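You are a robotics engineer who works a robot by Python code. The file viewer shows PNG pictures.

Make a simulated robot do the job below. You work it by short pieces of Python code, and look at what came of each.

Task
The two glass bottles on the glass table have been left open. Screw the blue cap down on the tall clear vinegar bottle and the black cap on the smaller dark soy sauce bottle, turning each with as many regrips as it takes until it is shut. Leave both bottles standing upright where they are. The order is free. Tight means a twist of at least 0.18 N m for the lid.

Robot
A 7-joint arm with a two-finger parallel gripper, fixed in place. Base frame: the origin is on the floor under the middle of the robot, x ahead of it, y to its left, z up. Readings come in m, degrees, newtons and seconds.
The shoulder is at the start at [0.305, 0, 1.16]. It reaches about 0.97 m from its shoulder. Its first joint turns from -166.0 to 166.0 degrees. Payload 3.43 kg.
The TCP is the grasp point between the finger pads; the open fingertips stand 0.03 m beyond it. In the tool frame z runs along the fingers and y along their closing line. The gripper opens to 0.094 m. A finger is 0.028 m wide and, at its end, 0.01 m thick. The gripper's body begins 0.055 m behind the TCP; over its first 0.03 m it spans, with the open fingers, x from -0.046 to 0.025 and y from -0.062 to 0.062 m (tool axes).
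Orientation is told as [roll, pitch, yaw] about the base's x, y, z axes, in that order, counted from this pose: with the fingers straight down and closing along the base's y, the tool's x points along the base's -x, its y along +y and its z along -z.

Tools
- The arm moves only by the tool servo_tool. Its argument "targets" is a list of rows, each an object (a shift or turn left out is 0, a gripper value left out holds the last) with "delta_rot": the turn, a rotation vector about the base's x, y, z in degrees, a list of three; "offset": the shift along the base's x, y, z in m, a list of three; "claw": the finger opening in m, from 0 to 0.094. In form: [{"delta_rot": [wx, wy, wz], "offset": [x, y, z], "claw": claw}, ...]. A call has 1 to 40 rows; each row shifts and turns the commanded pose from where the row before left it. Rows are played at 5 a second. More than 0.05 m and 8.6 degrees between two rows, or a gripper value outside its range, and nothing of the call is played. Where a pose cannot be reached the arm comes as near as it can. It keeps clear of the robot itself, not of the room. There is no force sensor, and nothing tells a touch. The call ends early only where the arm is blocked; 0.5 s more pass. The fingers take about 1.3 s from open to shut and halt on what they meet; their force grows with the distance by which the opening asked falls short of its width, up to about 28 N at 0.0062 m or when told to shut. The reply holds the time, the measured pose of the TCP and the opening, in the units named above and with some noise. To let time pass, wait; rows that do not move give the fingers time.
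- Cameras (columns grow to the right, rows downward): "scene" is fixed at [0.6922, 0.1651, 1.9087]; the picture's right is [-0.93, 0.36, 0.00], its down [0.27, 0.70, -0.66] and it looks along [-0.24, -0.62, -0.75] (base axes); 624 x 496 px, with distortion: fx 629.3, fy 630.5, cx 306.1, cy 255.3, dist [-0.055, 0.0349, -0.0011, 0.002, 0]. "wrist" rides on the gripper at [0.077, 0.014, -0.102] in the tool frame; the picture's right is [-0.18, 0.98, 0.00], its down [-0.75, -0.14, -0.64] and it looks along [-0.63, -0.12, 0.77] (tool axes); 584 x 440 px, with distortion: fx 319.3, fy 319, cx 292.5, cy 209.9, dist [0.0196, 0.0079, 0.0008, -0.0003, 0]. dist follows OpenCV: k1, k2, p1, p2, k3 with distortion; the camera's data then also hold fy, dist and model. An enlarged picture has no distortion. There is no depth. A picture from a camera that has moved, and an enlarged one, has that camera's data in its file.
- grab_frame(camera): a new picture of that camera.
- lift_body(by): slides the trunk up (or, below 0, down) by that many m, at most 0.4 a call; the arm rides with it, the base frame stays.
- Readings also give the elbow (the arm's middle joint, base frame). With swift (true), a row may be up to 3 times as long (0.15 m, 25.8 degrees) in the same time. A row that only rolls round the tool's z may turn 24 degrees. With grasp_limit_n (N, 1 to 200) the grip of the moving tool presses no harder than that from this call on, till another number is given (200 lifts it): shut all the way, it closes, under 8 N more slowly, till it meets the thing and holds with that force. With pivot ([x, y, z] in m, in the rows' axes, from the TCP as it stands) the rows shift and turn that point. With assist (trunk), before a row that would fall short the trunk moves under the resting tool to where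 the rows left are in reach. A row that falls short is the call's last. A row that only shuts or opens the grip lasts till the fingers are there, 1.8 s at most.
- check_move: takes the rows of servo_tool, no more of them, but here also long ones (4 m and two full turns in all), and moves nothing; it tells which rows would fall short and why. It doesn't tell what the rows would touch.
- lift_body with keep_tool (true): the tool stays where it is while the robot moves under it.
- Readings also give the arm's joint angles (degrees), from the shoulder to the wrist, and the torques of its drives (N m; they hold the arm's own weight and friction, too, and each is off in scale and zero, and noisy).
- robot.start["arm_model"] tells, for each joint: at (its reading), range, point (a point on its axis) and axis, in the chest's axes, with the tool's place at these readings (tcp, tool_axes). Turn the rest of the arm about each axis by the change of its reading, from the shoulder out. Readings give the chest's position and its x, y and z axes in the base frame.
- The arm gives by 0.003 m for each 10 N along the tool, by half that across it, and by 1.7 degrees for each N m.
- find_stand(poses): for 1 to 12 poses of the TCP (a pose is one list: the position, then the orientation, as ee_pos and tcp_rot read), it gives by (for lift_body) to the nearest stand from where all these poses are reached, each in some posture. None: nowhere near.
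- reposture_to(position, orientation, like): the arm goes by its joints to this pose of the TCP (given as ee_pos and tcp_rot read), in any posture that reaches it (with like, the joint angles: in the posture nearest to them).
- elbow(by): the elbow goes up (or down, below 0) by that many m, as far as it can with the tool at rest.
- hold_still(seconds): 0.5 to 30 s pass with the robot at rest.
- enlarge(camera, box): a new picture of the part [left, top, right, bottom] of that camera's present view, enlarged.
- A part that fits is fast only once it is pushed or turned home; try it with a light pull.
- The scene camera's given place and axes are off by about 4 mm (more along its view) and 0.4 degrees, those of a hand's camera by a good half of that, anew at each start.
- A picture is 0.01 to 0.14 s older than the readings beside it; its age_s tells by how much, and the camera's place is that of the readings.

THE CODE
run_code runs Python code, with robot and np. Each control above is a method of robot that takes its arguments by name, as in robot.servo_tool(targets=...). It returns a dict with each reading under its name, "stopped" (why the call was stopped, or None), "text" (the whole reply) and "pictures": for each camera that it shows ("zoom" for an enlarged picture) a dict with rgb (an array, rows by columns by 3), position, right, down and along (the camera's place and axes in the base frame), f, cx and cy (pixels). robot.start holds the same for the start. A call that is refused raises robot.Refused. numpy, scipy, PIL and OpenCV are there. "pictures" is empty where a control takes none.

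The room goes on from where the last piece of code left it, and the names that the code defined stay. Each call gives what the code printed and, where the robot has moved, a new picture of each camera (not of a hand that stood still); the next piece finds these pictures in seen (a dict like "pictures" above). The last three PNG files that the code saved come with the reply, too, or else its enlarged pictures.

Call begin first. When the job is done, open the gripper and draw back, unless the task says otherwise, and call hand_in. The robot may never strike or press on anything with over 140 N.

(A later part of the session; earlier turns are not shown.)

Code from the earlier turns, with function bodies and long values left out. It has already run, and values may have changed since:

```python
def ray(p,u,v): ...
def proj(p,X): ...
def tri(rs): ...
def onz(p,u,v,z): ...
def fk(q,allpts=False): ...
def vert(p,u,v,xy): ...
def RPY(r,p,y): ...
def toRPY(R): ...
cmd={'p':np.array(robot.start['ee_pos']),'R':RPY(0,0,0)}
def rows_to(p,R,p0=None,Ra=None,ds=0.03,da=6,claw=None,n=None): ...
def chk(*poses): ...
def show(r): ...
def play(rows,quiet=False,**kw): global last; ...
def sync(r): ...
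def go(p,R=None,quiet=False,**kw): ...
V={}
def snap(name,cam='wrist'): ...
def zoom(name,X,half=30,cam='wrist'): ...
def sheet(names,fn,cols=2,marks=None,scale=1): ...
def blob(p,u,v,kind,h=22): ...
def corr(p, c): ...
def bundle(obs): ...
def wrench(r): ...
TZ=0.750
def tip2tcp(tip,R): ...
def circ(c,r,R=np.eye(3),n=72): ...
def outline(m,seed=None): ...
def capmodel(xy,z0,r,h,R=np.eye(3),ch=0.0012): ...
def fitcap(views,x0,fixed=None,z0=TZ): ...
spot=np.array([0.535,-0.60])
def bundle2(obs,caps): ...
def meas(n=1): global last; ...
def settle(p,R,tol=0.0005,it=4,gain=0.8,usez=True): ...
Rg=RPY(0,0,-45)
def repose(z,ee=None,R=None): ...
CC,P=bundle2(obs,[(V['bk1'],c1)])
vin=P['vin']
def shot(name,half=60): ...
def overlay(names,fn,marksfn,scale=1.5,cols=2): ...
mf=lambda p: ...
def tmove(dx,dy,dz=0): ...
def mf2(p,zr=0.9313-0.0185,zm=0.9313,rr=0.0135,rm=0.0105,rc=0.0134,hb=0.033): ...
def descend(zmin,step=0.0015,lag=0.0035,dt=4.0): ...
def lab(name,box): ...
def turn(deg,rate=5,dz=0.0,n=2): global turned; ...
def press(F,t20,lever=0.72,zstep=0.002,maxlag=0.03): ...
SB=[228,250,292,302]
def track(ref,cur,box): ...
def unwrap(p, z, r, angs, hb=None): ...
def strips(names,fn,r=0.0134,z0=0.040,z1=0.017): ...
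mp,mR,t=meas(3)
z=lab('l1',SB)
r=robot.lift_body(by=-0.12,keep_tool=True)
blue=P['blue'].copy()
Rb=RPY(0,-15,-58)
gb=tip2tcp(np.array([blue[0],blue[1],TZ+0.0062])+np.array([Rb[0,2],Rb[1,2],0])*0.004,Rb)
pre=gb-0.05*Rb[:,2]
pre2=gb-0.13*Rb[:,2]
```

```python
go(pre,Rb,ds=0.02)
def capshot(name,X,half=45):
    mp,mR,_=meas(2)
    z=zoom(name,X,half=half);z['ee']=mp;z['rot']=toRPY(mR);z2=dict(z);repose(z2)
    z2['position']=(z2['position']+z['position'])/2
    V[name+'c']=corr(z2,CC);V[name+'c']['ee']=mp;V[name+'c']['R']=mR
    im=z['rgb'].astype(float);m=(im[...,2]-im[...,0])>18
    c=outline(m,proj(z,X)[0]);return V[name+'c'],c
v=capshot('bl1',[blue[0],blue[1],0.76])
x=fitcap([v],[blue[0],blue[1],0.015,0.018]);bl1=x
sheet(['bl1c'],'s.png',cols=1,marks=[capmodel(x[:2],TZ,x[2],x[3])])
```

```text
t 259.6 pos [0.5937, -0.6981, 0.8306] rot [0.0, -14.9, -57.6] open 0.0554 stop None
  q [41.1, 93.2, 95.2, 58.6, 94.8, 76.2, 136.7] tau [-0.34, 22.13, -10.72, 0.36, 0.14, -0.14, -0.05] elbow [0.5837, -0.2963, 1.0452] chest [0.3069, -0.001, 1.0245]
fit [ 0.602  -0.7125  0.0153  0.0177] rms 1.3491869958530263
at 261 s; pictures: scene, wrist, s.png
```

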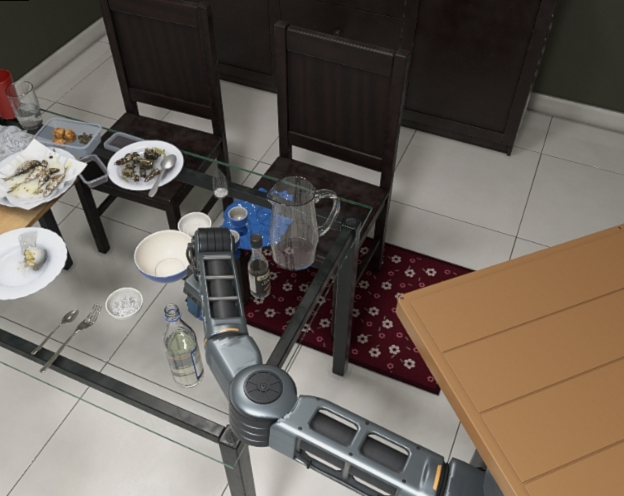

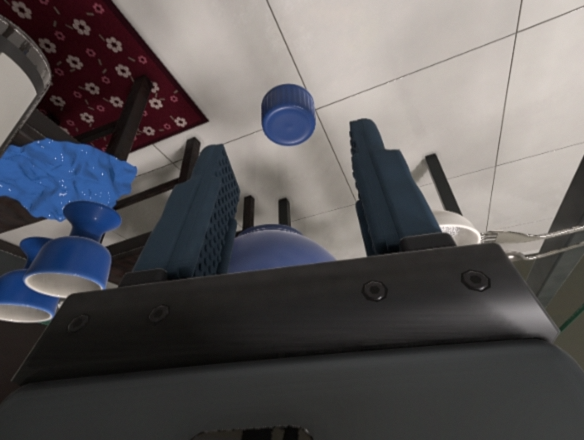

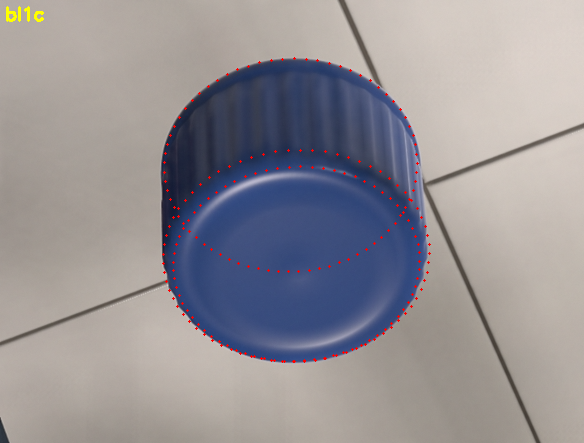

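```python
gb=tip2tcp(np.array([bl1[0],bl1[1],TZ+0.0072])+np.array([Rb[0,2],Rb[1,2],0])*0.004,Rb)
go(gb-0.015*Rb[:,2],Rb,ds=0.012);go(gb,Rb,ds=0.005)
snap('g0')
r=play([{'claw':0.0}],grasp_limit_n=15);r=play([{},{}])
gz=r['ee_pos'][2];snap('g1')
assert 0.027<r['opening']<0.033
go(gb-0.03*Rb[:,2],Rb,ds=0.01)
d=np.array([spot[0]-bl1[0],spot[1]-bl1[1],0])
go(gb+d+[0,0,0.025],Rb,ds=0.02)
go(gb+d+[0,0,0.008],Rb,ds=0.008);go(gb+d+[0,0,-0.0005],Rb,ds=0.003)
snap('g2')
play([{'claw':0.055}]);play([{}],quiet=True)
go(gb+d-0.04*Rb[:,2],Rb,ds=0.015)
go([spot[0],spot[1],0.812],RPY(0,0,-45))
v=capshot('bl2',[spot[0],spot[1],0.76],half=48)
x=fitcap([v],[spot[0],spot[1],0.015,0.018]);bl2=x
sheet(['g0','g1','g2','bl2c'],'s.png')
```

```text
t 261.7 pos [0.596, -0.7039, 0.7991] rot [0.0, -14.9, -57.6] open 0.0554 stop None
  q [42.5, 90.7, 96.4, 55.5, 95.9, 73.8, 138.0] tau [-0.47, 21.51, -9.73, -0.05, 0.34, -0.13, -0.08] elbow [0.5765, -0.3016, 1.0252] chest [0.3069, -0.001, 1.0245]
t 262.8 pos [0.5976, -0.7076, 0.7856] rot [0.0, -14.9, -57.6] open 0.0554 stop None
  q [43.3, 89.5, 96.8, 53.7, 96.3, 72.8, 138.8] tau [0.23, 21.48, -9.8, 0.35, 0.04, -0.13, 0.03] elbow [0.5721, -0.3023, 1.0171] chest [0.3069, -0.001, 1.0245]
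t 264.9 pos [0.5976, -0.7078, 0.7861] rot [0.2, -14.8, -57.7] open 0.0309 stop None
  q [43.5, 89.6, 96.8, 53.4, 96.2, 73.0, 139.0] tau [-0.17, 21.62, -9.74, 1.33, 0.15, -0.09, 0.0] elbow [0.5703, -0.3075, 1.0177] chest [0.3069, -0.001, 1.0245]
t 265.5 pos [0.5978, -0.7073, 0.7861] rot [0.2, -14.8, -57.7] open 0.0309 stop None
  q [43.4, 89.6, 96.9, 53.6, 96.2, 73.0, 138.9] tau [-0.03, 21.82, -8.68, 0.29, 0.04, -0.08, 0.06] elbow [0.5703, -0.3075, 1.0177] chest [0.3069, -0.001, 1.0245]
t 266.8 pos [0.593, -0.7013, 0.814] rot [0.2, -14.8, -57.7] open 0.0309 stop None
  q [41.9, 92.0, 96.0, 56.9, 95.2, 75.0, 137.5] tau [0.7, 21.45, -10.85, 0.42, 0.04, -0.1, 0.09] elbow [0.578, -0.2971, 1.034] chest [0.3069, -0.001, 1.0244]
t 268.6 pos [0.5299, -0.5935, 0.8079] rot [0.2, -14.9, -57.7] open 0.0309 stop None
  q [27.9, 92.5, 96.8, 92.3, 101.4, 76.7, 115.3] tau [0.5, 17.87, -13.35, 0.57, 0.13, 0.04, 0.07] elbow [0.643, -0.2208, 1.0481] chest [0.3051, -0.0006, 1.0346]
t 269.6 pos [0.5294, -0.5945, 0.7936] rot [0.2, -14.8, -57.7] open 0.0309 stop None
  q [28.0, 91.5, 97.8, 91.9, 102.4, 75.7, 115.3] tau [-0.48, 18.31, -13.0, 0.74, 0.35, -0.08, 0.07] elbow [0.642, -0.2236, 1.0389] chest [0.3051, -0.0006, 1.0346]
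t 270.4 pos [0.5302, -0.5952, 0.7853] rot [0.3, -14.9, -57.7] open 0.0309 stop None
  q [28.2, 90.9, 98.4, 91.6, 103.1, 75.2, 115.2] tau [0.95, 16.74, -11.12, 0.3, 0.15, -0.02, -0.08] elbow [0.6399, -0.2247, 1.0384] chest [0.3051, -0.0005, 1.0348]
t 271.4 pos [0.5309, -0.5961, 0.7843] rot [-0.1, -15.0, -57.6] open 0.0547 stop None
  q [28.0, 90.7, 98.4, 91.8, 103.4, 74.8, 115.0] tau [-0.78, 18.03, -13.8, 2.26, 0.01, -0.06, 0.06] elbow [0.6431, -0.2237, 1.0359] chest [0.3051, -0.0006, 1.0346]
t 272.8 pos [0.5248, -0.5873, 0.824] rot [-0.1, -15.0, -57.6] open 0.0547 stop None
  q [26.8, 94.8, 95.2, 94.6, 99.5, 77.8, 114.4] tau [0.01, 17.14, -12.77, 0.58, 0.2, 0.02, 0.0] elbow [0.6456, -0.2192, 1.0564] chest [0.3072, -0.0006, 1.0239]
t 274.0 pos [0.5343, -0.6008, 0.8103] rot [0.2, 0.1, -45.0] open 0.0547 stop None
  q [33.2, 92.2, 94.4, 77.3, 86.9, 86.4, 114.6] tau [-1.25, 19.42, -11.82, 1.18, 0.06, -0.05, 0.0] elbow [0.6205, -0.2526, 1.0385] chest [0.3072, -0.0006, 1.0239]
fit [ 0.5348 -0.5999  0.0141  0.0209] rms 6.312052261655862
at 275 s; pictures: scene, wrist, s.png
```

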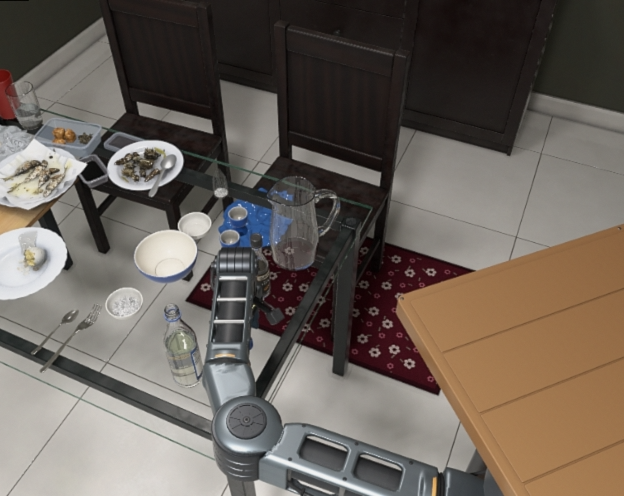

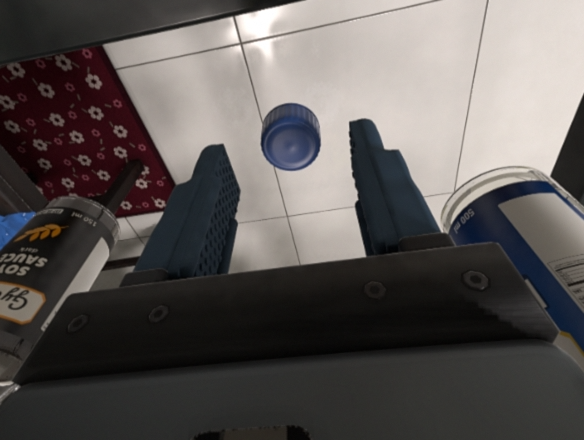

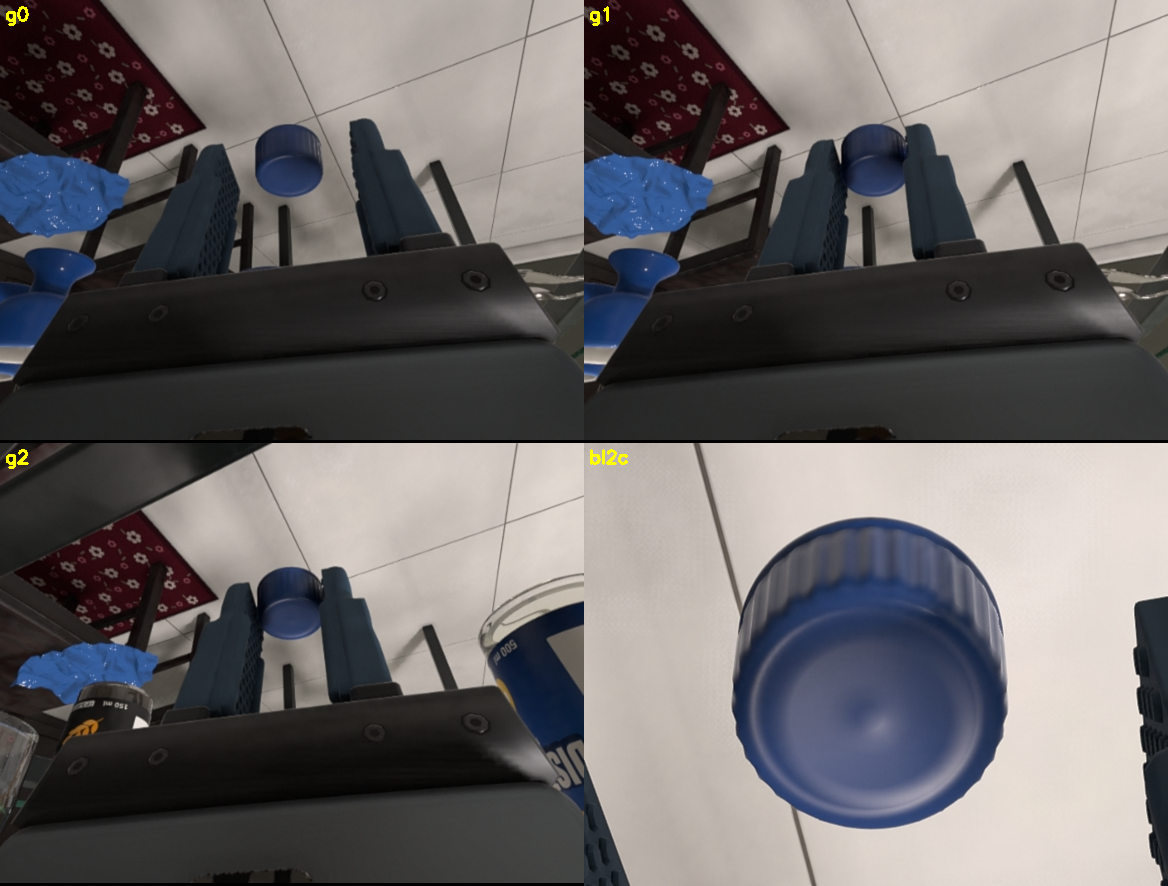

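```python
def darkfit(name,X,thr=160):
    p=V[name];im=p['rgb'].astype(float);m=(im.mean(2)<thr)|((im[...,2]-im[...,0])>10);m[:,:100]=0;m[:,480:]=0
    c=outline(m,proj(p,X)[0]);return fitcap([(p,c)],[X[0],X[1],0.0153,0.0177]),c
x,c=darkfit('bl2c',[0.535,-0.6,0.76])
go([x[0],x[1],0.793],Rg,ds=0.01);go([x[0],x[1],0.784],Rg,ds=0.004)
shot('bl3',half=62)
x,c=darkfit('bl3c',[0.535,-0.6,0.76],thr=150)
p=V['bl3c'];off=p['R'].T@(np.array([x[0],x[1],TZ])-p['ee']);print('off',off)
sheet(['bl3c'],'s.png',cols=1,marks=[capmodel(x[:2],TZ,x[2],x[3])])
```

```text
fit [ 0.5347 -0.6006  0.0154  0.0178] rms 1.4461847704858721
t 275.9 pos [0.5349, -0.6028, 0.7902] rot [0.2, 0.0, -45.0] open 0.0547 stop None
  q [33.4, 90.8, 95.5, 77.1, 88.1, 85.1, 114.7] tau [-0.36, 20.28, -11.93, 1.21, -0.08, 0.13, 0.05] elbow [0.6217, -0.253, 1.0298] chest [0.3072, -0.0007, 1.024]
t 276.8 pos [0.5346, -0.6027, 0.7832] rot [0.2, 0.0, -45.0] open 0.0547 stop None
  q [33.5, 90.3, 95.9, 76.9, 88.6, 84.5, 114.6] tau [-1.22, 18.57, -11.79, 1.27, -0.1, 0.05, 0.03] elbow [0.6213, -0.2556, 1.0238] chest [0.3072, -0.0007, 1.0239]
bl3 [ 0.5347 -0.6025  0.7832] [  0.2   0.  -45. ]
fit [ 0.5347 -0.6013  0.0152  0.018 ] rms 1.0849086589221686
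off [0.0009 0.0007 0.0332]
at 278 s; pictures: scene, wrist, s.png
```

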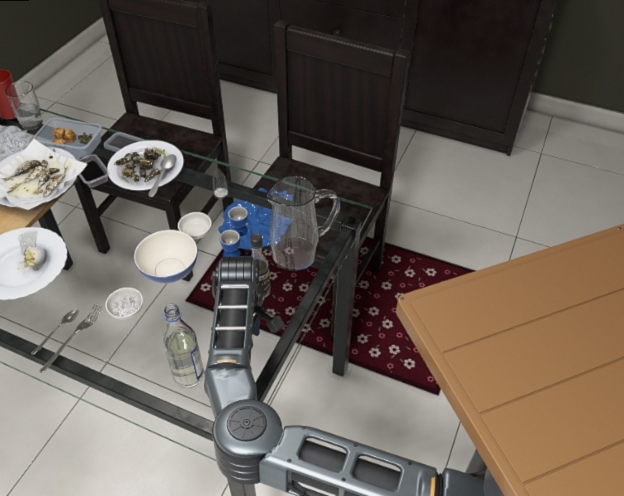

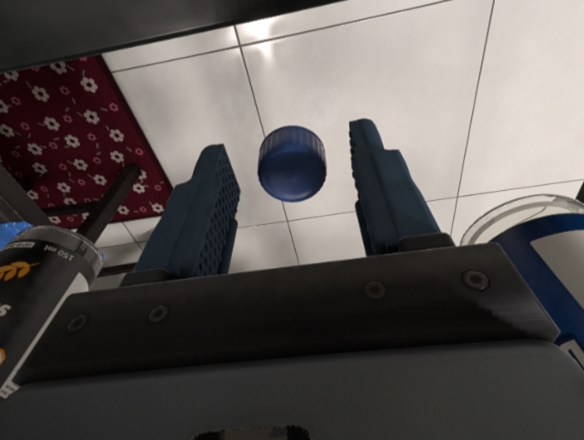

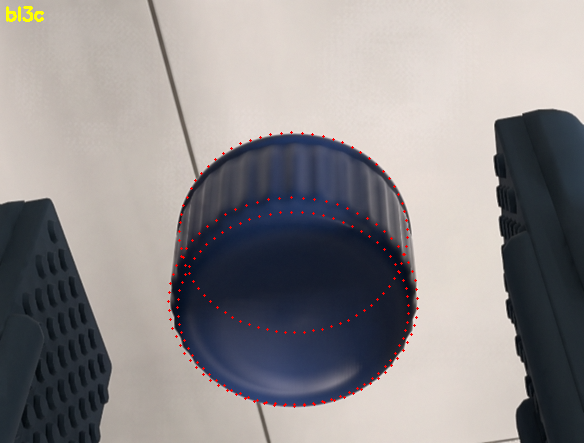

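```python
tmove(0.0008,0.0009,-0.0003)
shot('bl3',half=62)
x,c=darkfit('bl3c',[0.535,-0.6,0.76],thr=150)
p=V['bl3c'];off=p['R'].T@(np.array([x[0],x[1],TZ])-p['ee']);print('off',off)
play([{'claw':0.0}],grasp_limit_n=20);play([{},{}],grasp_limit_n=200)
gp,gR,_=meas(2);print(gp,toRPY(gR));hb=gp[2]-TZ
go(cmd['p']+[0,0,0.04],ds=0.01)
shot('bl4',half=62)
go([0.535,-0.60,1.07],Rg)
r=robot.lift_body(by=0.22,keep_tool=True);show(r);sync(r)
go([0.55,-0.59,1.08],RPY(0,0,90),da=8)
go([vin[0],vin[1],1.08],RPY(0,0,135),da=8)
r=robot.elbow(by=0.12);show(r);print(r['text']);sync(r)
overlay(['bl4c'],'s.png',lambda p:[(circ(p['ee']+p['R']@[0,0,hb],0.0153,p['R']),(0,255,0)),(circ(p['ee']+p['R']@[0,0,hb-0.0178],0.0141,p['R']),(0,255,0))],cols=1)
```

```text
bl3 [ 0.5341 -0.6     0.782 ] [  0.2   0.  -45. ]
fit [ 0.5335 -0.5999  0.0152  0.018 ] rms 1.1129622945340678
off [ 0.0005 -0.0004  0.032 ]
t 281.8 pos [0.5348, -0.6001, 0.7838] rot [0.4, 0.0, -45.2] open 0.0305 stop None
  q [33.4, 90.4, 95.9, 77.1, 88.6, 84.6, 114.6] tau [-0.4, 19.4, -12.12, 0.8, -0.12, 0.02, 0.06] elbow [0.622, -0.255, 1.0221] chest [0.3072, -0.0007, 1.0239]
t 282.3 pos [0.5348, -0.6001, 0.7836] rot [-0.1, -0.1, -45.0] open 0.0305 stop None
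  q [33.2, 90.3, 95.8, 77.4, 88.7, 84.2, 114.6] tau [-0.15, 19.15, -10.73, 0.2, -0.01, 0.07, 0.08] elbow [0.6211, -0.2522, 1.0239] chest [0.3072, -0.0006, 1.024]
[ 0.5347 -0.6001  0.7836] [ -0.    -0.15 -45.1 ]
t 284.7 pos [0.5344, -0.5996, 0.8215] rot [-0.1, -0.1, -45.2] open 0.0305 stop None
  q [32.7, 93.1, 93.9, 78.2, 86.4, 86.7, 114.4] tau [-0.25, 18.78, -11.86, 0.55, -0.12, 0.18, 0.03] elbow [0.6198, -0.2517, 1.0451] chest [0.3072, -0.0006, 1.0239]
bl4 [ 0.5343 -0.5999  0.8215] [ -0.1   -0.15 -45.  ]
t 288.0 pos [0.536, -0.6009, 1.0697] rot [-0.1, -0.1, -45.1] open 0.0305 stop None
  q [37.5, 111.0, 83.3, 62.9, 74.0, 104.9, 121.3] tau [-0.97, 19.25, -9.72, -1.13, 0.08, -0.04, -0.1] elbow [0.578, -0.2578, 1.1771] chest [0.3072, -0.0007, 1.0239]
t 291.9 pos [0.5356, -0.6027, 1.0697] rot [-0.1, 0.0, -45.0] open 0.0305 stop None
  q [33.2, 94.7, 92.0, 77.0, 85.0, 89.1, 114.9] tau [-0.25, 20.53, -12.94, 1.05, -0.3, 0.12, 0.07] elbow [0.6198, -0.2539, 1.2773] chest [0.3059, -0.0007, 1.2455]
t 295.7 pos [0.5488, -0.5873, 1.0818] rot [0.5, -0.2, 90.1] open 0.0305 stop None
  q [31.0, 99.3, 96.3, 78.6, 79.4, 85.7, -18.8] tau [-1.21, 19.94, -12.49, -0.22, -0.06, -0.04, 0.06] elbow [0.628, -0.2399, 1.3079] chest [0.3059, -0.0006, 1.2455]
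t 297.2 pos [0.6678, -0.5737, 1.0794] rot [0.0, 0.1, 135.3] open 0.0305 stop None
  q [26.8, 99.5, 99.2, 66.8, 77.7, 85.3, -47.6] tau [-0.77, 20.92, -11.36, -1.01, 0.02, 0.07, -0.05] elbow [0.6425, -0.2135, 1.3097] chest [0.306, -0.0006, 1.2455]
t 298.8 pos [0.6686, -0.574, 1.0791] rot [0.2, -0.4, 135.1] open 0.0305 stop None
  q [38.0, 117.9, 139.4, 66.2, 39.2, 65.0, -34.1] tau [-0.14, 21.24, -7.28, -7.0, -0.09, 0.16, 0.01] elbow [0.5818, -0.247, 1.4104] chest [0.307, -0.001, 1.2482]
t: 298.8
ee_pos: [0.6686, -0.574, 1.0791]
tcp_rot: [0.2, -0.4, 135.1]
opening: 0.0305
joint angles: [38.0, 117.9, 139.4, 66.2, 39.2, 65.0, -34.1]
joint torques: [-0.14, 21.24, -7.28, -7.0, -0.09, 0.16, 0.01]
elbow: [0.5818, -0.247, 1.4104]
trunk travel left (down, up): [-0.363, 0.127]
chest position: [0.307, -0.001, 1.2482]
chest axes: [[1.0, 0.0002, -0.0015], [-0.0002, 1.0, 0.0008], [0.0015, -0.0008, 1.0]]
at 299 s; pictures: scene, wrist, s.png
```

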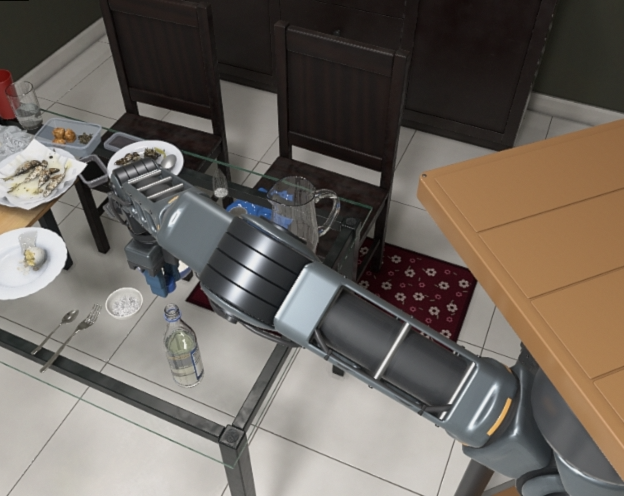

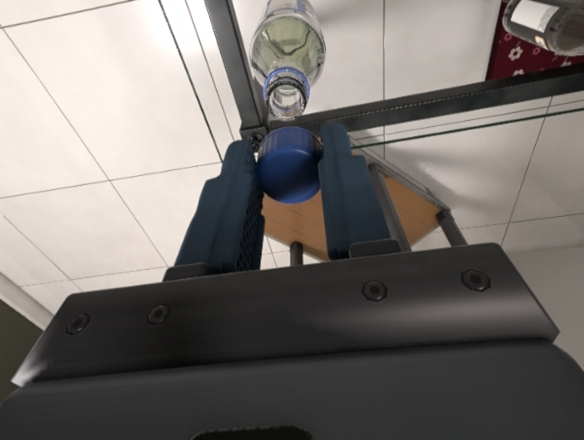

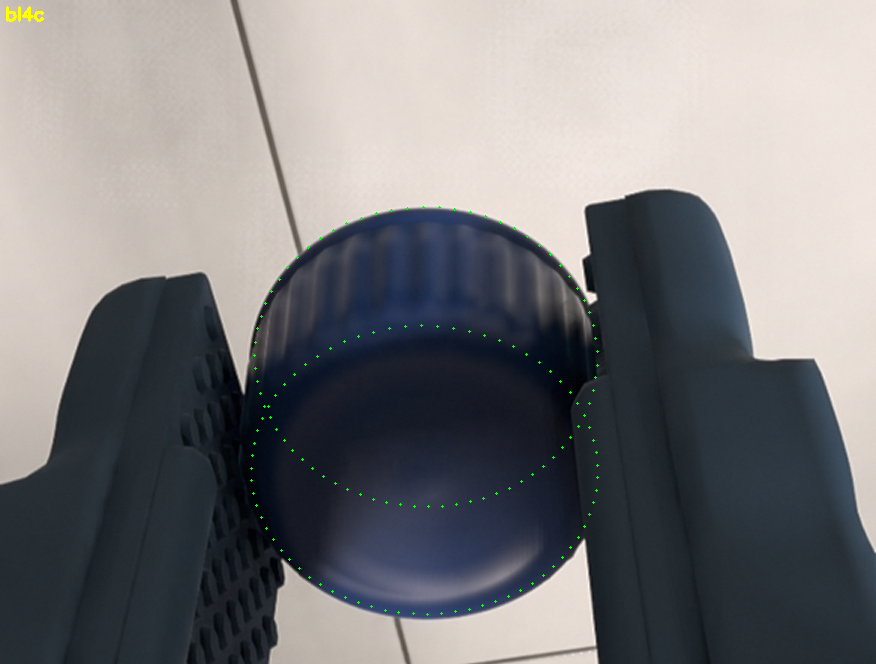

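```python
hb=0.0333
vin=np.array([0.6715,-0.5726,0.9825])
for yaw in (135,45,225):
    if yaw==225: go([vin[0],vin[1],1.026],RPY(0,0,135),da=8,quiet=True)
    go([vin[0],vin[1],1.026],RPY(0,0,yaw),da=8,ds=0.012)
    shot('vq%d'%yaw,half=52)
mf3=lambda p:mf2(p,zr=vin[2]-0.0185,zm=vin[2],rr=0.0153,rm=0.0126,rc=0.0153,hb=hb)
overlay(['vq45c','vq135c','vq225c'],'s.png',mf3,scale=1.3)
z=lab('l0',[140,275,215,395]);sheet(['l0'],'s2.png',cols=1,scale=1.5)
```

```text
t 300.1 pos [0.6718, -0.5712, 1.0288] rot [0.0, 0.0, 135.0] open 0.0305 stop None
  q [35.1, 111.6, 133.5, 67.0, 49.0, 63.5, -38.5] tau [0.71, 20.63, -7.67, -5.88, -0.16, 0.07, 0.15] elbow [0.6024, -0.244, 1.3737] chest [0.307, -0.0012, 1.2483]
vq135 [ 0.6718 -0.5712  1.0288] [  0.     0.05 134.9 ]
t 303.8 pos [0.6723, -0.5709, 1.0282] rot [0.0, 0.4, 44.9] open 0.0305 stop None
  q [28.4, 101.2, 111.9, 66.8, 70.3, 74.6, 44.8] tau [-0.31, 21.13, -10.52, -2.63, -0.23, 0.13, 0.0] elbow [0.6393, -0.2218, 1.3159] chest [0.308, -0.0008, 1.251]
vq45 [ 0.6724 -0.57    1.028 ] [-0.05  0.4  45.05]
t 310.4 pos [0.6732, -0.5736, 1.0261] rot [-0.2, 0.2, -134.8] open 0.0305 stop None
  q [31.6, 106.3, 122.2, 66.1, 60.4, 69.6, -132.7] tau [-0.63, 21.82, -10.11, -4.33, -0.06, 0.11, 0.13] elbow [0.6204, -0.2354, 1.3447] chest [0.3068, -0.0009, 1.2485]
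vq225 [ 0.6733 -0.5736  1.0265] [  -0.2     0.2  -134.95]
at 311 s; pictures: scene, wrist, s.png, s2.png
```

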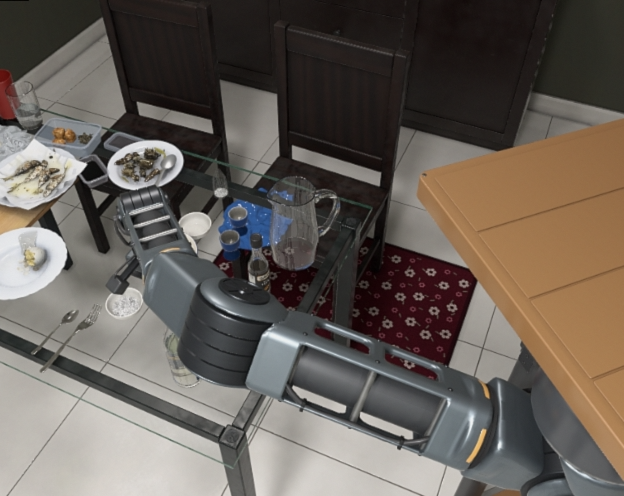

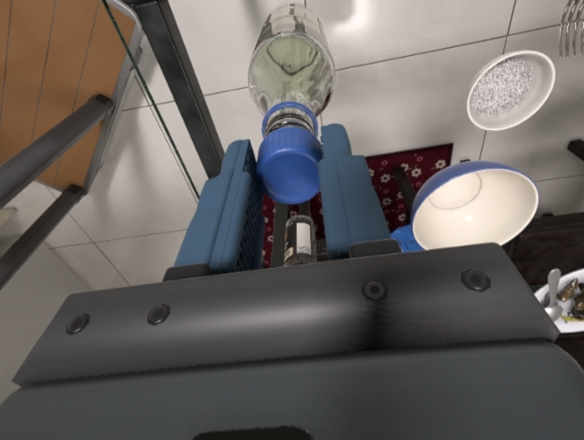

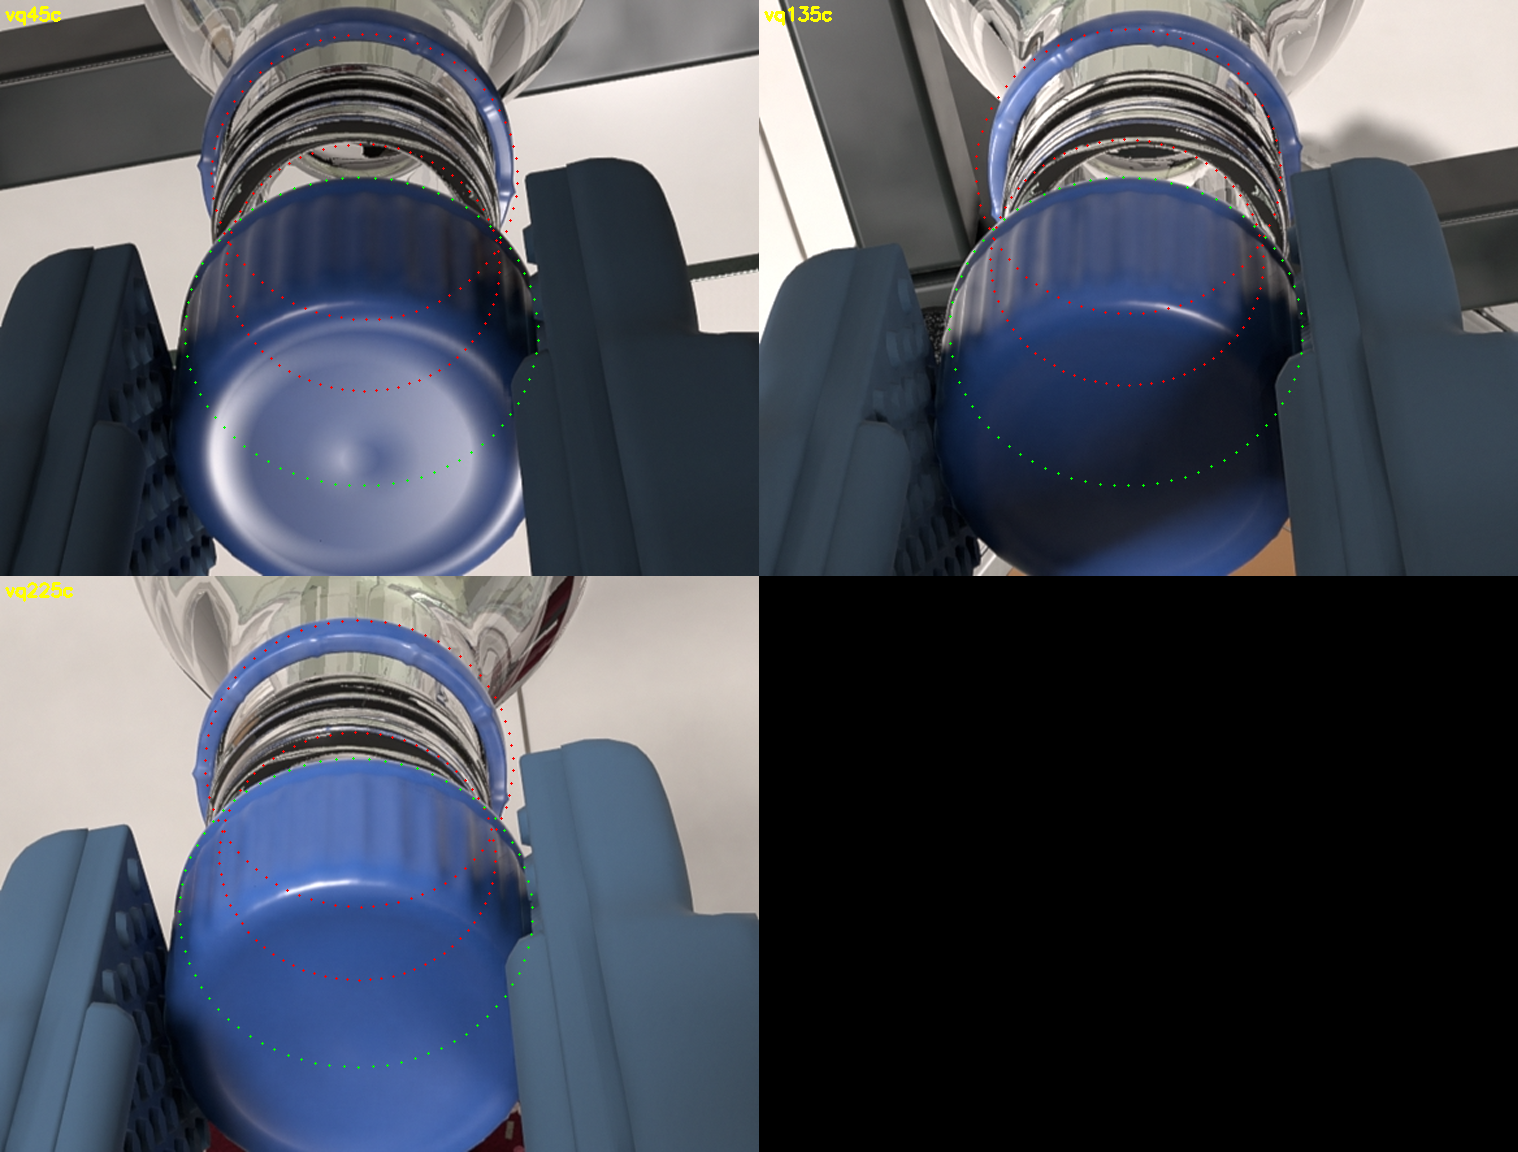

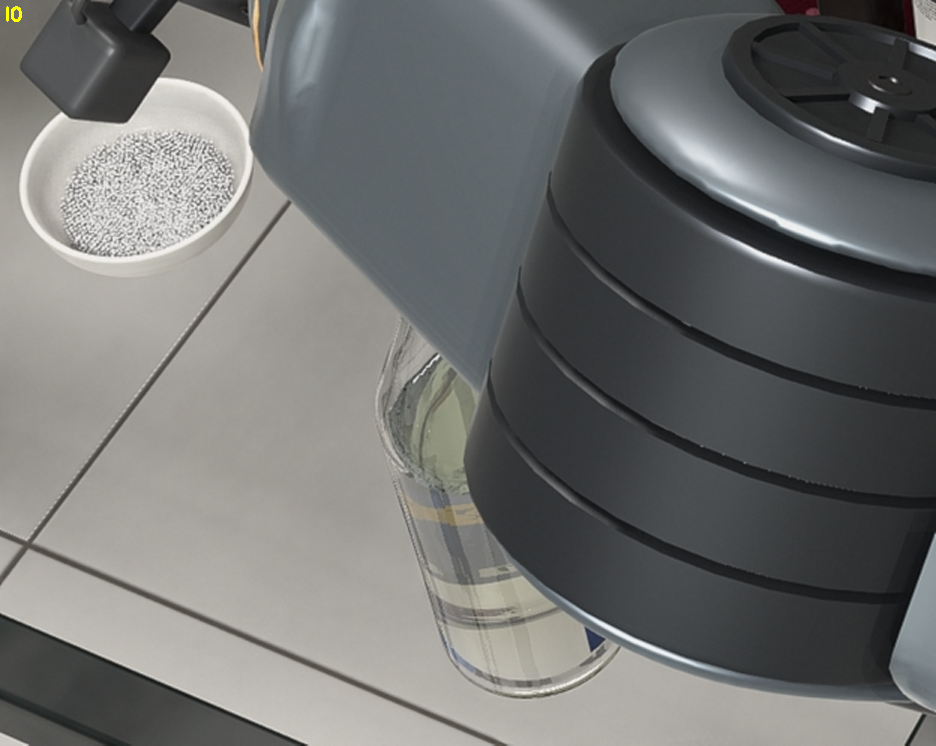

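```python
tmove(-0.0004,-0.0004)
go([cmd['p'][0],cmd['p'][1],1.0195],RPY(0,0,248),ds=0.003)
shot('vr0',half=50)
overlay(['vr0c'],'s.png',mf3,scale=1.6,cols=1)
```

```text
t 313.2 pos [0.6725, -0.5715, 1.0205] rot [-0.1, 0.2, -112.0] open 0.0305 stop None
  q [32.4, 107.2, 125.2, 66.6, 58.1, 67.5, -155.0] tau [-0.34, 21.09, -9.89, -4.23, -0.13, 0.15, 0.11] elbow [0.6195, -0.2378, 1.3469] chest [0.3068, -0.0008, 1.2485]
vr0 [ 0.6725 -0.5715  1.0204] [  -0.1    0.2 -112.1]
at 314 s; pictures: scene, wrist, s.png
```

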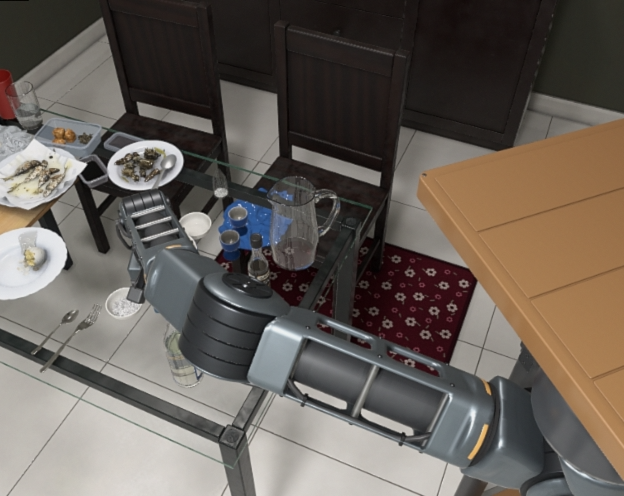

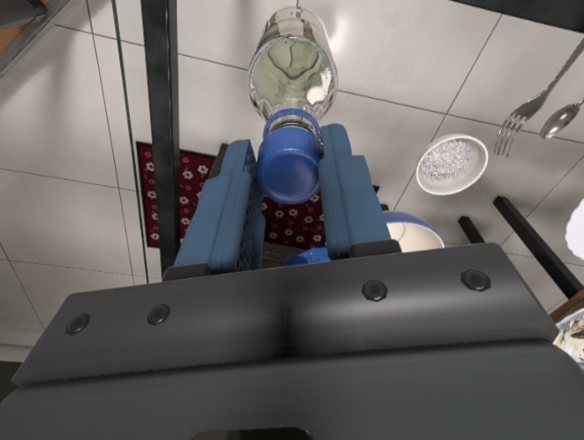

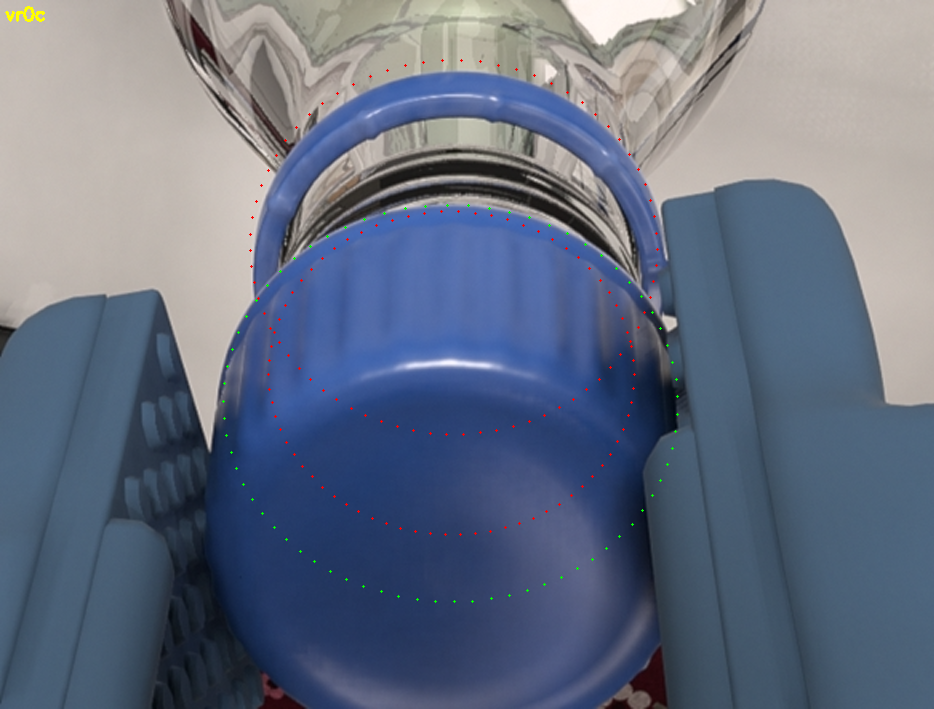

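```python
tmove(-0.0014,0.0003,-0.001)
shot('vr1',half=50)
t0=descend(0.995,step=0.001,lag=0.0035,dt=3)
shot('vr2',half=50)
overlay(['vr1c','vr2c'],'s.png',mf3,scale=1.6,cols=2)
```

```text
vr1 [ 0.6717 -0.5731  1.0184] [  -0.1    0.2 -112.1]
base [-0.23   20.7467 -9.09   -4.08   -0.1033  0.09   -0.05  ]
1.0175 [0.6722, -0.573, 1.0169] [-0.1, 0.2, -112.1] -0.6 [-0.19, 21.04, -8.46, -4.25, -0.09, 0.12, 0.04]
1.0165 [0.6722, -0.573, 1.0169] [-0.1, 0.2, -112.1] 0.4 [-0.13, 21.35, -8.43, -4.51, -0.15, 0.07, 0.08]
1.0155 [0.674, -0.5725, 1.0163] [-0.1, 0.2, -112.1] 0.8 [0.16, 20.27, -8.79, -4.11, -0.04, 0.06, 0.14]
1.0145 [0.6723, -0.5727, 1.0156] [-0.1, 0.2, -112.1] 1.1 [0.41, 20.65, -8.89, -4.62, -0.17, 0.16, 0.07]
1.0135 [0.6723, -0.5729, 1.0155] [-0.1, 0.4, -112.1] 2.0 [-0.05, 20.7, -8.52, -3.93, -0.1, 0.02, 0.1]
1.0125 [0.6722, -0.573, 1.0155] [-0.1, 0.4, -112.1] 3.0 [0.34, 18.26, -7.16, -2.94, -0.2, -0.03, 0.02]
1.0115 [0.6723, -0.5731, 1.0155] [-0.1, 0.4, -112.1] 4.0 [-0.57, 18.41, -7.52, -2.91, -0.14, -0.17, 0.07]
vr2 [ 0.6723 -0.5732  1.0154] [  -0.1    0.4 -112.1]
at 321 s; pictures: scene, wrist, s.png
```

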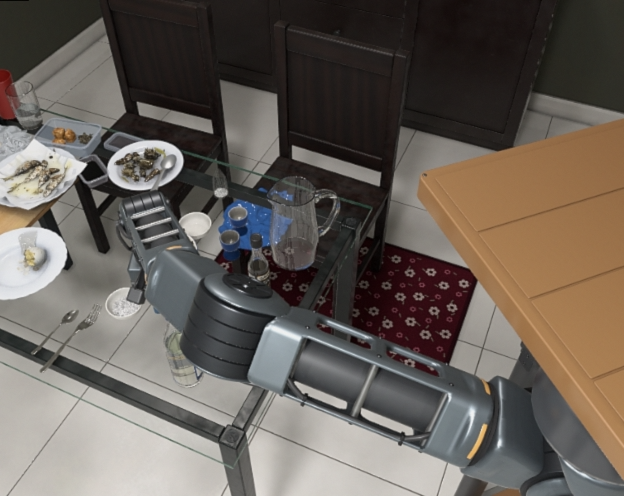

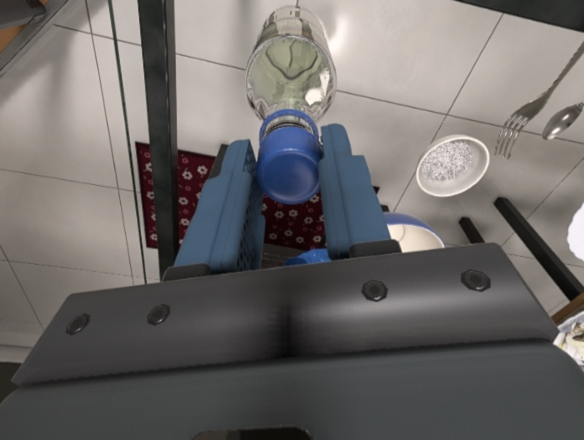

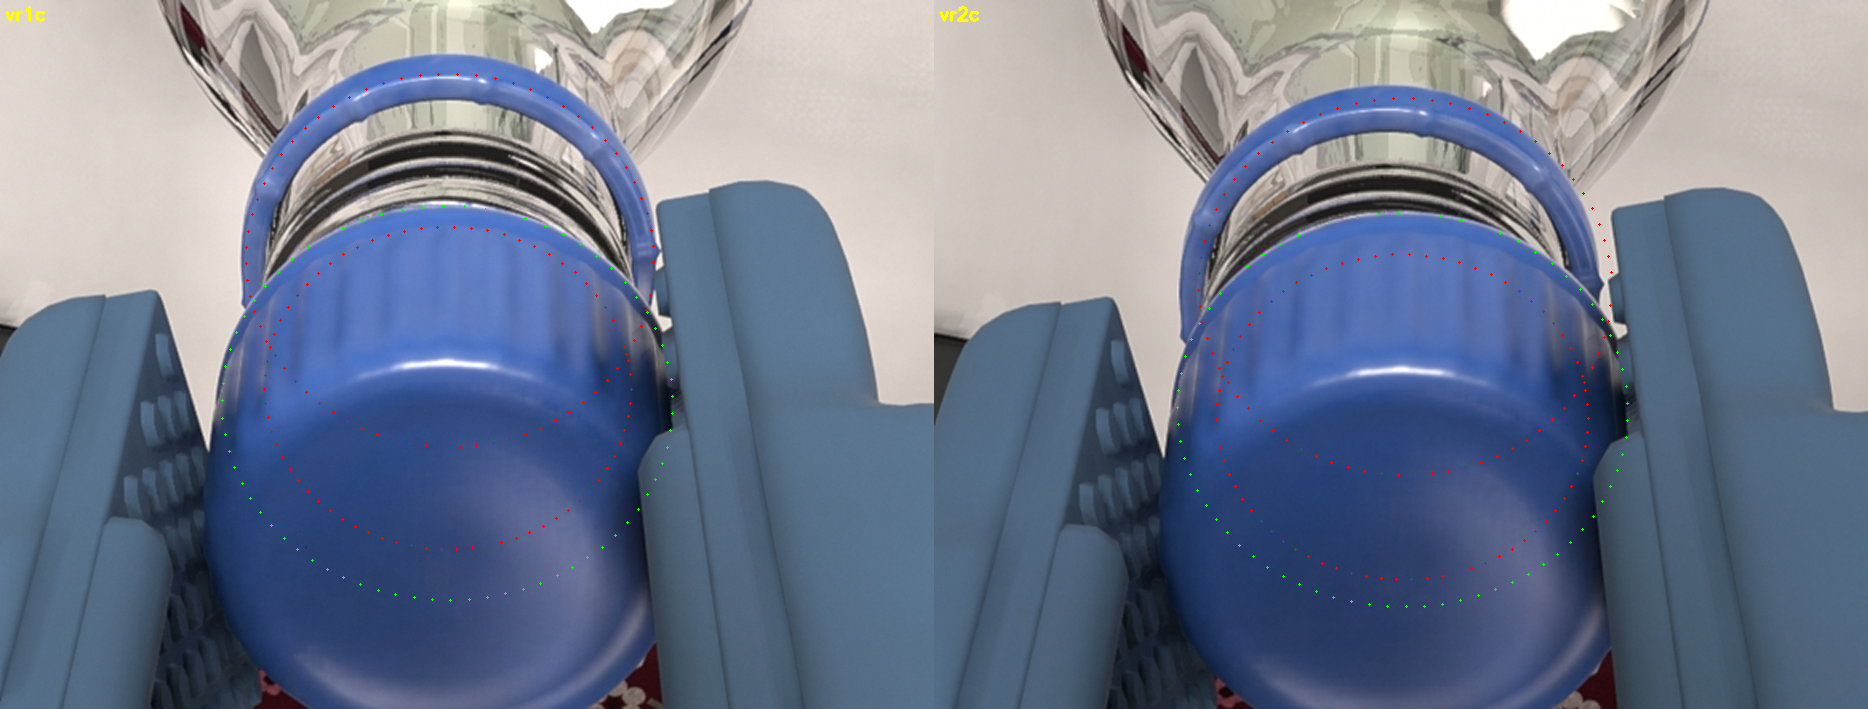

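```python
go([cmd['p'][0],cmd['p'][1],1.0165],ds=0.005,quiet=True)
tmove(0.0007,-0.0008)
shot('vr1',half=50)
t0=descend(0.995,step=0.001,lag=0.0035,dt=3)
shot('vr2',half=50)
overlay(['vr1c','vr2c'],'s.png',mf3,scale=1.6,cols=2)
```

```text
vr1 [ 0.6727 -0.5718  1.0185] [   0.     0.3 -112.1]
base [-0.4867 21.29   -8.9733 -4.3333 -0.0867  0.1333  0.05  ]
1.0155 [0.6712, -0.572, 1.0178] [0.0, 0.3, -112.1] 2.3 [-0.03, 20.84, -8.83, -4.17, -0.14, 0.03, 0.13]
1.0145 [0.6722, -0.5724, 1.0161] [-0.1, 0.4, -112.1] 1.6 [0.27, 21.19, -8.9, -3.42, 0.01, 0.16, 0.08]
1.0135 [0.6723, -0.5723, 1.0161] [-0.1, 0.3, -112.0] 2.6 [-0.52, 20.98, -8.45, -4.34, -0.02, 0.21, 0.12]
1.0125 [0.6726, -0.5717, 1.0153] [0.0, 0.5, -112.2] 2.8 [0.09, 21.42, -8.54, -4.43, -0.06, 0.04, 0.09]
1.0115 [0.6708, -0.5726, 1.0138] [-0.1, 0.3, -112.0] 2.3 [-0.29, 20.62, -9.43, -4.03, -0.07, 0.06, 0.02]
1.0105 [0.672, -0.573, 1.0122] [-0.1, 0.3, -112.0] 1.7 [0.35, 20.99, -8.58, -4.27, 0.04, 0.09, 0.11]
1.0095 [0.6729, -0.5721, 1.0106] [-0.1, 0.3, -112.0] 1.1 [-0.49, 21.37, -7.99, -3.9, -0.05, 0.09, 0.14]
1.0085 [0.6722, -0.5715, 1.0103] [-0.1, 0.4, -112.3] 1.8 [-0.46, 21.34, -8.88, -4.23, -0.07, 0.08, 0.06]
1.0075 [0.6732, -0.5728, 1.0085] [-0.1, 0.3, -112.2] 1.0 [-0.18, 21.36, -8.82, -4.48, -0.03, 0.02, 0.05]
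1.0065 [0.6731, -0.572, 1.0084] [-0.1, 0.4, -112.1] 1.9 [-0.52, 20.98, -8.45, -4.76, -0.01, 0.01, 0.1]
1.0055 [0.6729, -0.5712, 1.0078] [0.0, 0.3, -112.0] 2.3 [-0.37, 21.59, -9.11, -4.22, -0.1, -0.01, 0.06]
1.0045 [0.6726, -0.5708, 1.0059] [-0.1, 0.3, -112.0] 1.4 [-0.5, 21.35, -8.58, -4.48, 0.05, 0.03, 0.07]
1.0035 [0.6713, -0.5711, 1.0067] [0.0, 0.3, -112.0] 3.2 [-0.4, 21.24, -8.77, -3.18, 0.01, 0.03, -0.02]
1.0025 [0.6716, -0.5713, 1.0052] [-0.1, 0.3, -112.0] 2.7 [0.03, 21.28, -9.41, -4.22, -0.15, 0.06, 0.07]
1.0015 [0.6716, -0.5718, 1.0052] [-0.1, 0.5, -112.1] 3.7 [-0.26, 20.03, -8.16, -5.12, -0.14, -0.03, 0.01]
vr2 [ 0.6715 -0.5718  1.0052] [  -0.1    0.5 -112.1]
at 333 s; pictures: scene, wrist, s.png
```

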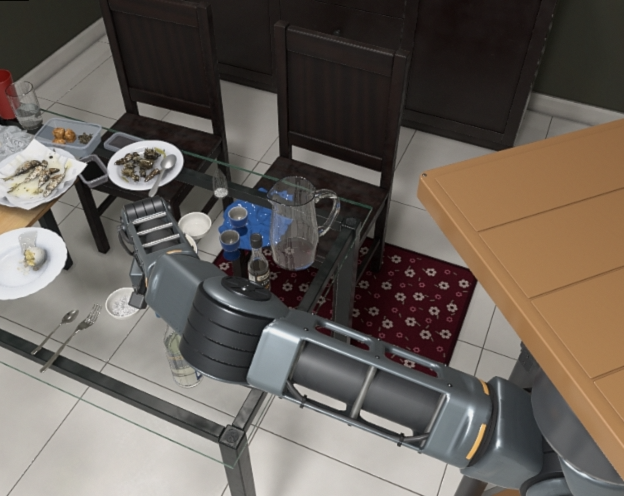

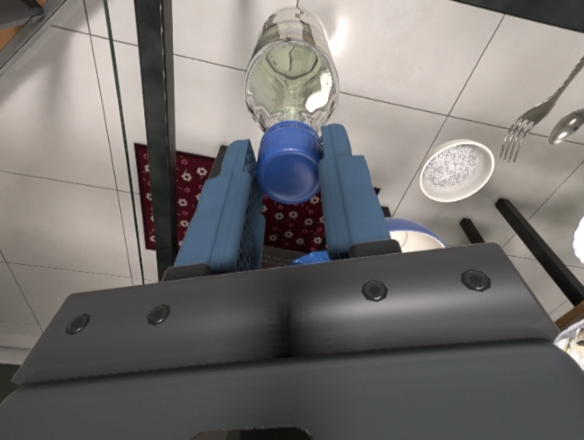

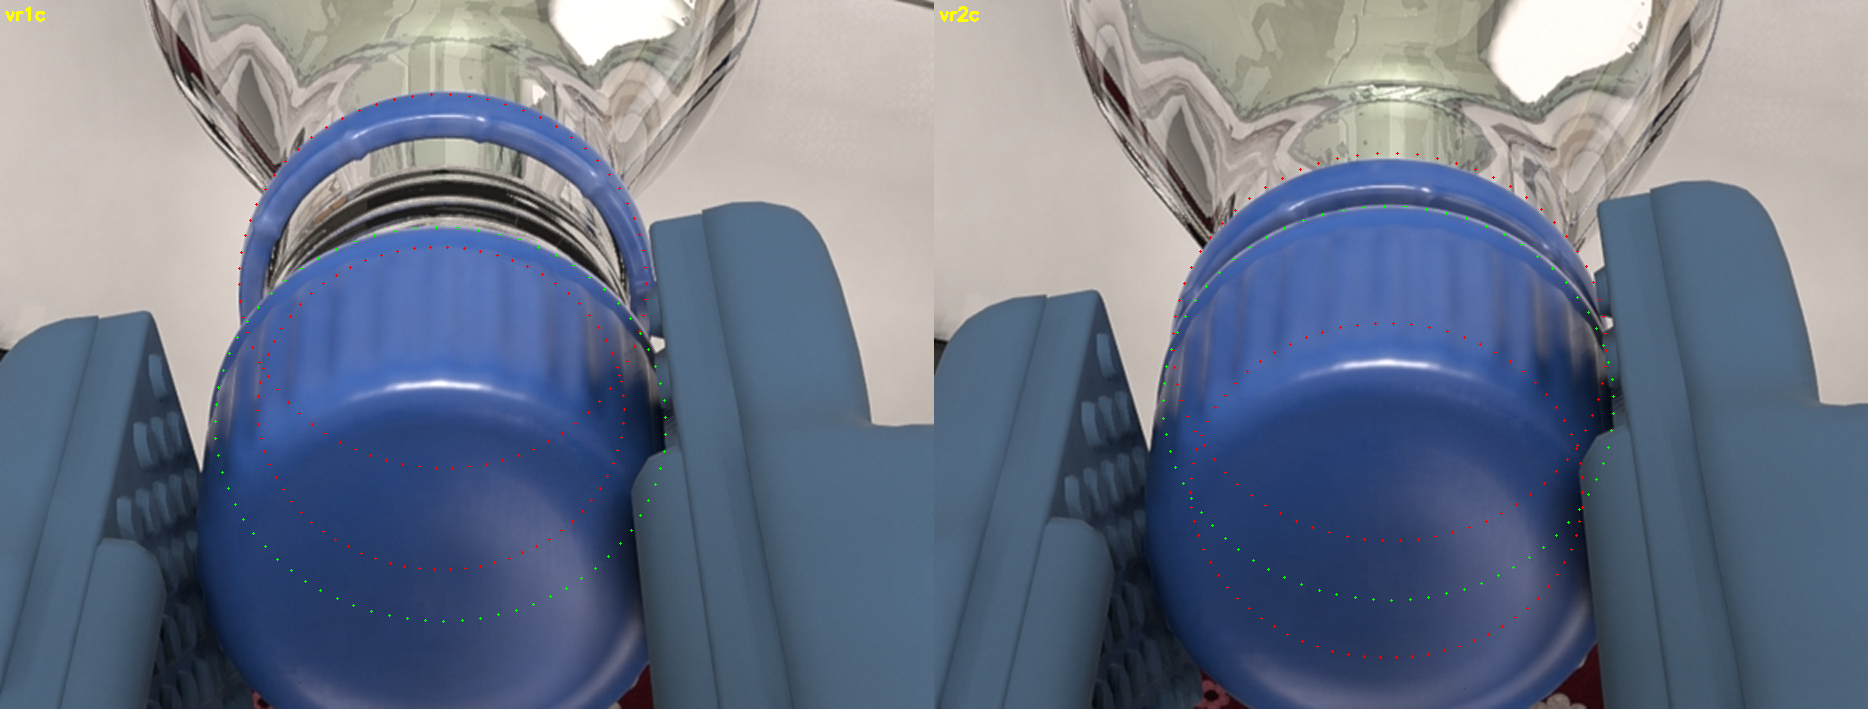

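```python
VB=[155,335,215,395]
lab('l0',VB)
press(11,21.2,lever=0.63,zstep=0.003)
turned=0
for i in range(7):
    mp,w,t=turn(30,dz=-0.00028)
    if i in (1,3,6): lab('l%d'%{1:1,3:2,6:3}[i],VB)
    if t[6]>0.22: break
shot('w0',half=50)
sheet(['w0'],'s2.png',cols=1)
sheet(['l0','l1','l2','l3'],'s.png')
```

```text
press cmdz 1.0015 pos [ 0.6715 -0.5718  1.0052] [  -0.1    0.5 -112.1] F 1.5 [-0.03 20.28 -8.4  -3.58  0.02 -0.07  0.02]
  press cmdz 0.9985 pos [ 0.6712 -0.5709  1.0051] [  -0.1    0.3 -112. ] F 5.5 [-0.54 17.71 -6.4  -2.96 -0.06 -0.09  0.01]
  press cmdz 0.9955 pos [ 0.6715 -0.5715  1.0051] [  -0.1    0.3 -112.1] F 8.8 [-0.54 15.63 -5.4  -1.73 -0.03 -0.24  0.12]
  press cmdz 0.9925 pos [ 0.6712 -0.5716  1.0051] [  -0.1    0.3 -112. ] F 13.6 [ 0.75 12.62 -3.16  0.01 -0.05 -0.48  0.11]
turned 30 pos [ 0.6713 -0.5729  1.0028] lag mm [ 1.0415  0.1617 10.58  ] rot lag [-0.03 -0.28  0.15] t2 13.0 t7 0.215 (0.04) q7 -126.6 open 0.0305
turned 60 pos [ 0.6727 -0.5724  1.004 ] lag mm [ 2.4915  0.7117 12.06  ] rot lag [-0.01 -0.3   0.3 ] t2 11.7 t7 0.070 (0.03) q7 -97.5 open 0.0305
turned 90 pos [ 0.6727 -0.5726  1.0033] lag mm [ 2.4915  0.4617 11.64  ] rot lag [-0.17 -0.15  0.1 ] t2 12.3 t7 0.055 (0.02) q7 -68.0 open 0.0305
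turned 120 pos [ 0.6724 -0.5723  1.003 ] lag mm [ 2.1915  0.7617 11.62  ] rot lag [-0.56 -0.18  0.1 ] t2 12.8 t7 0.070 (0.04) q7 -39.0 open 0.0305
turned 150 pos [ 0.672  -0.5736  1.0033] lag mm [ 1.7915 -0.5883 12.2   ] rot lag [-0.5  -0.07  0.  ] t2 12.2 t7 0.005 (0.06) q7 -9.3 open 0.0305
turned 180 pos [ 0.6708 -0.5725  1.0024] lag mm [ 0.5915  0.5617 11.58  ] rot lag [-0.37  0.15  0.2 ] t2 14.1 t7 0.080 (0.10) q7 20.4 open 0.0305
turned 210 pos [ 0.6709 -0.5725  1.0021] lag mm [ 0.6915  0.5617 11.56  ] rot lag [-0.29  0.53 -0.  ] t2 13.7 t7 0.080 (0.12) q7 50.7 open 0.0305
w0 [ 0.6709 -0.5725  1.0021] [ 0.1  0.6 38. ]
at 355 s; pictures: scene, wrist, s2.png, s.png
```

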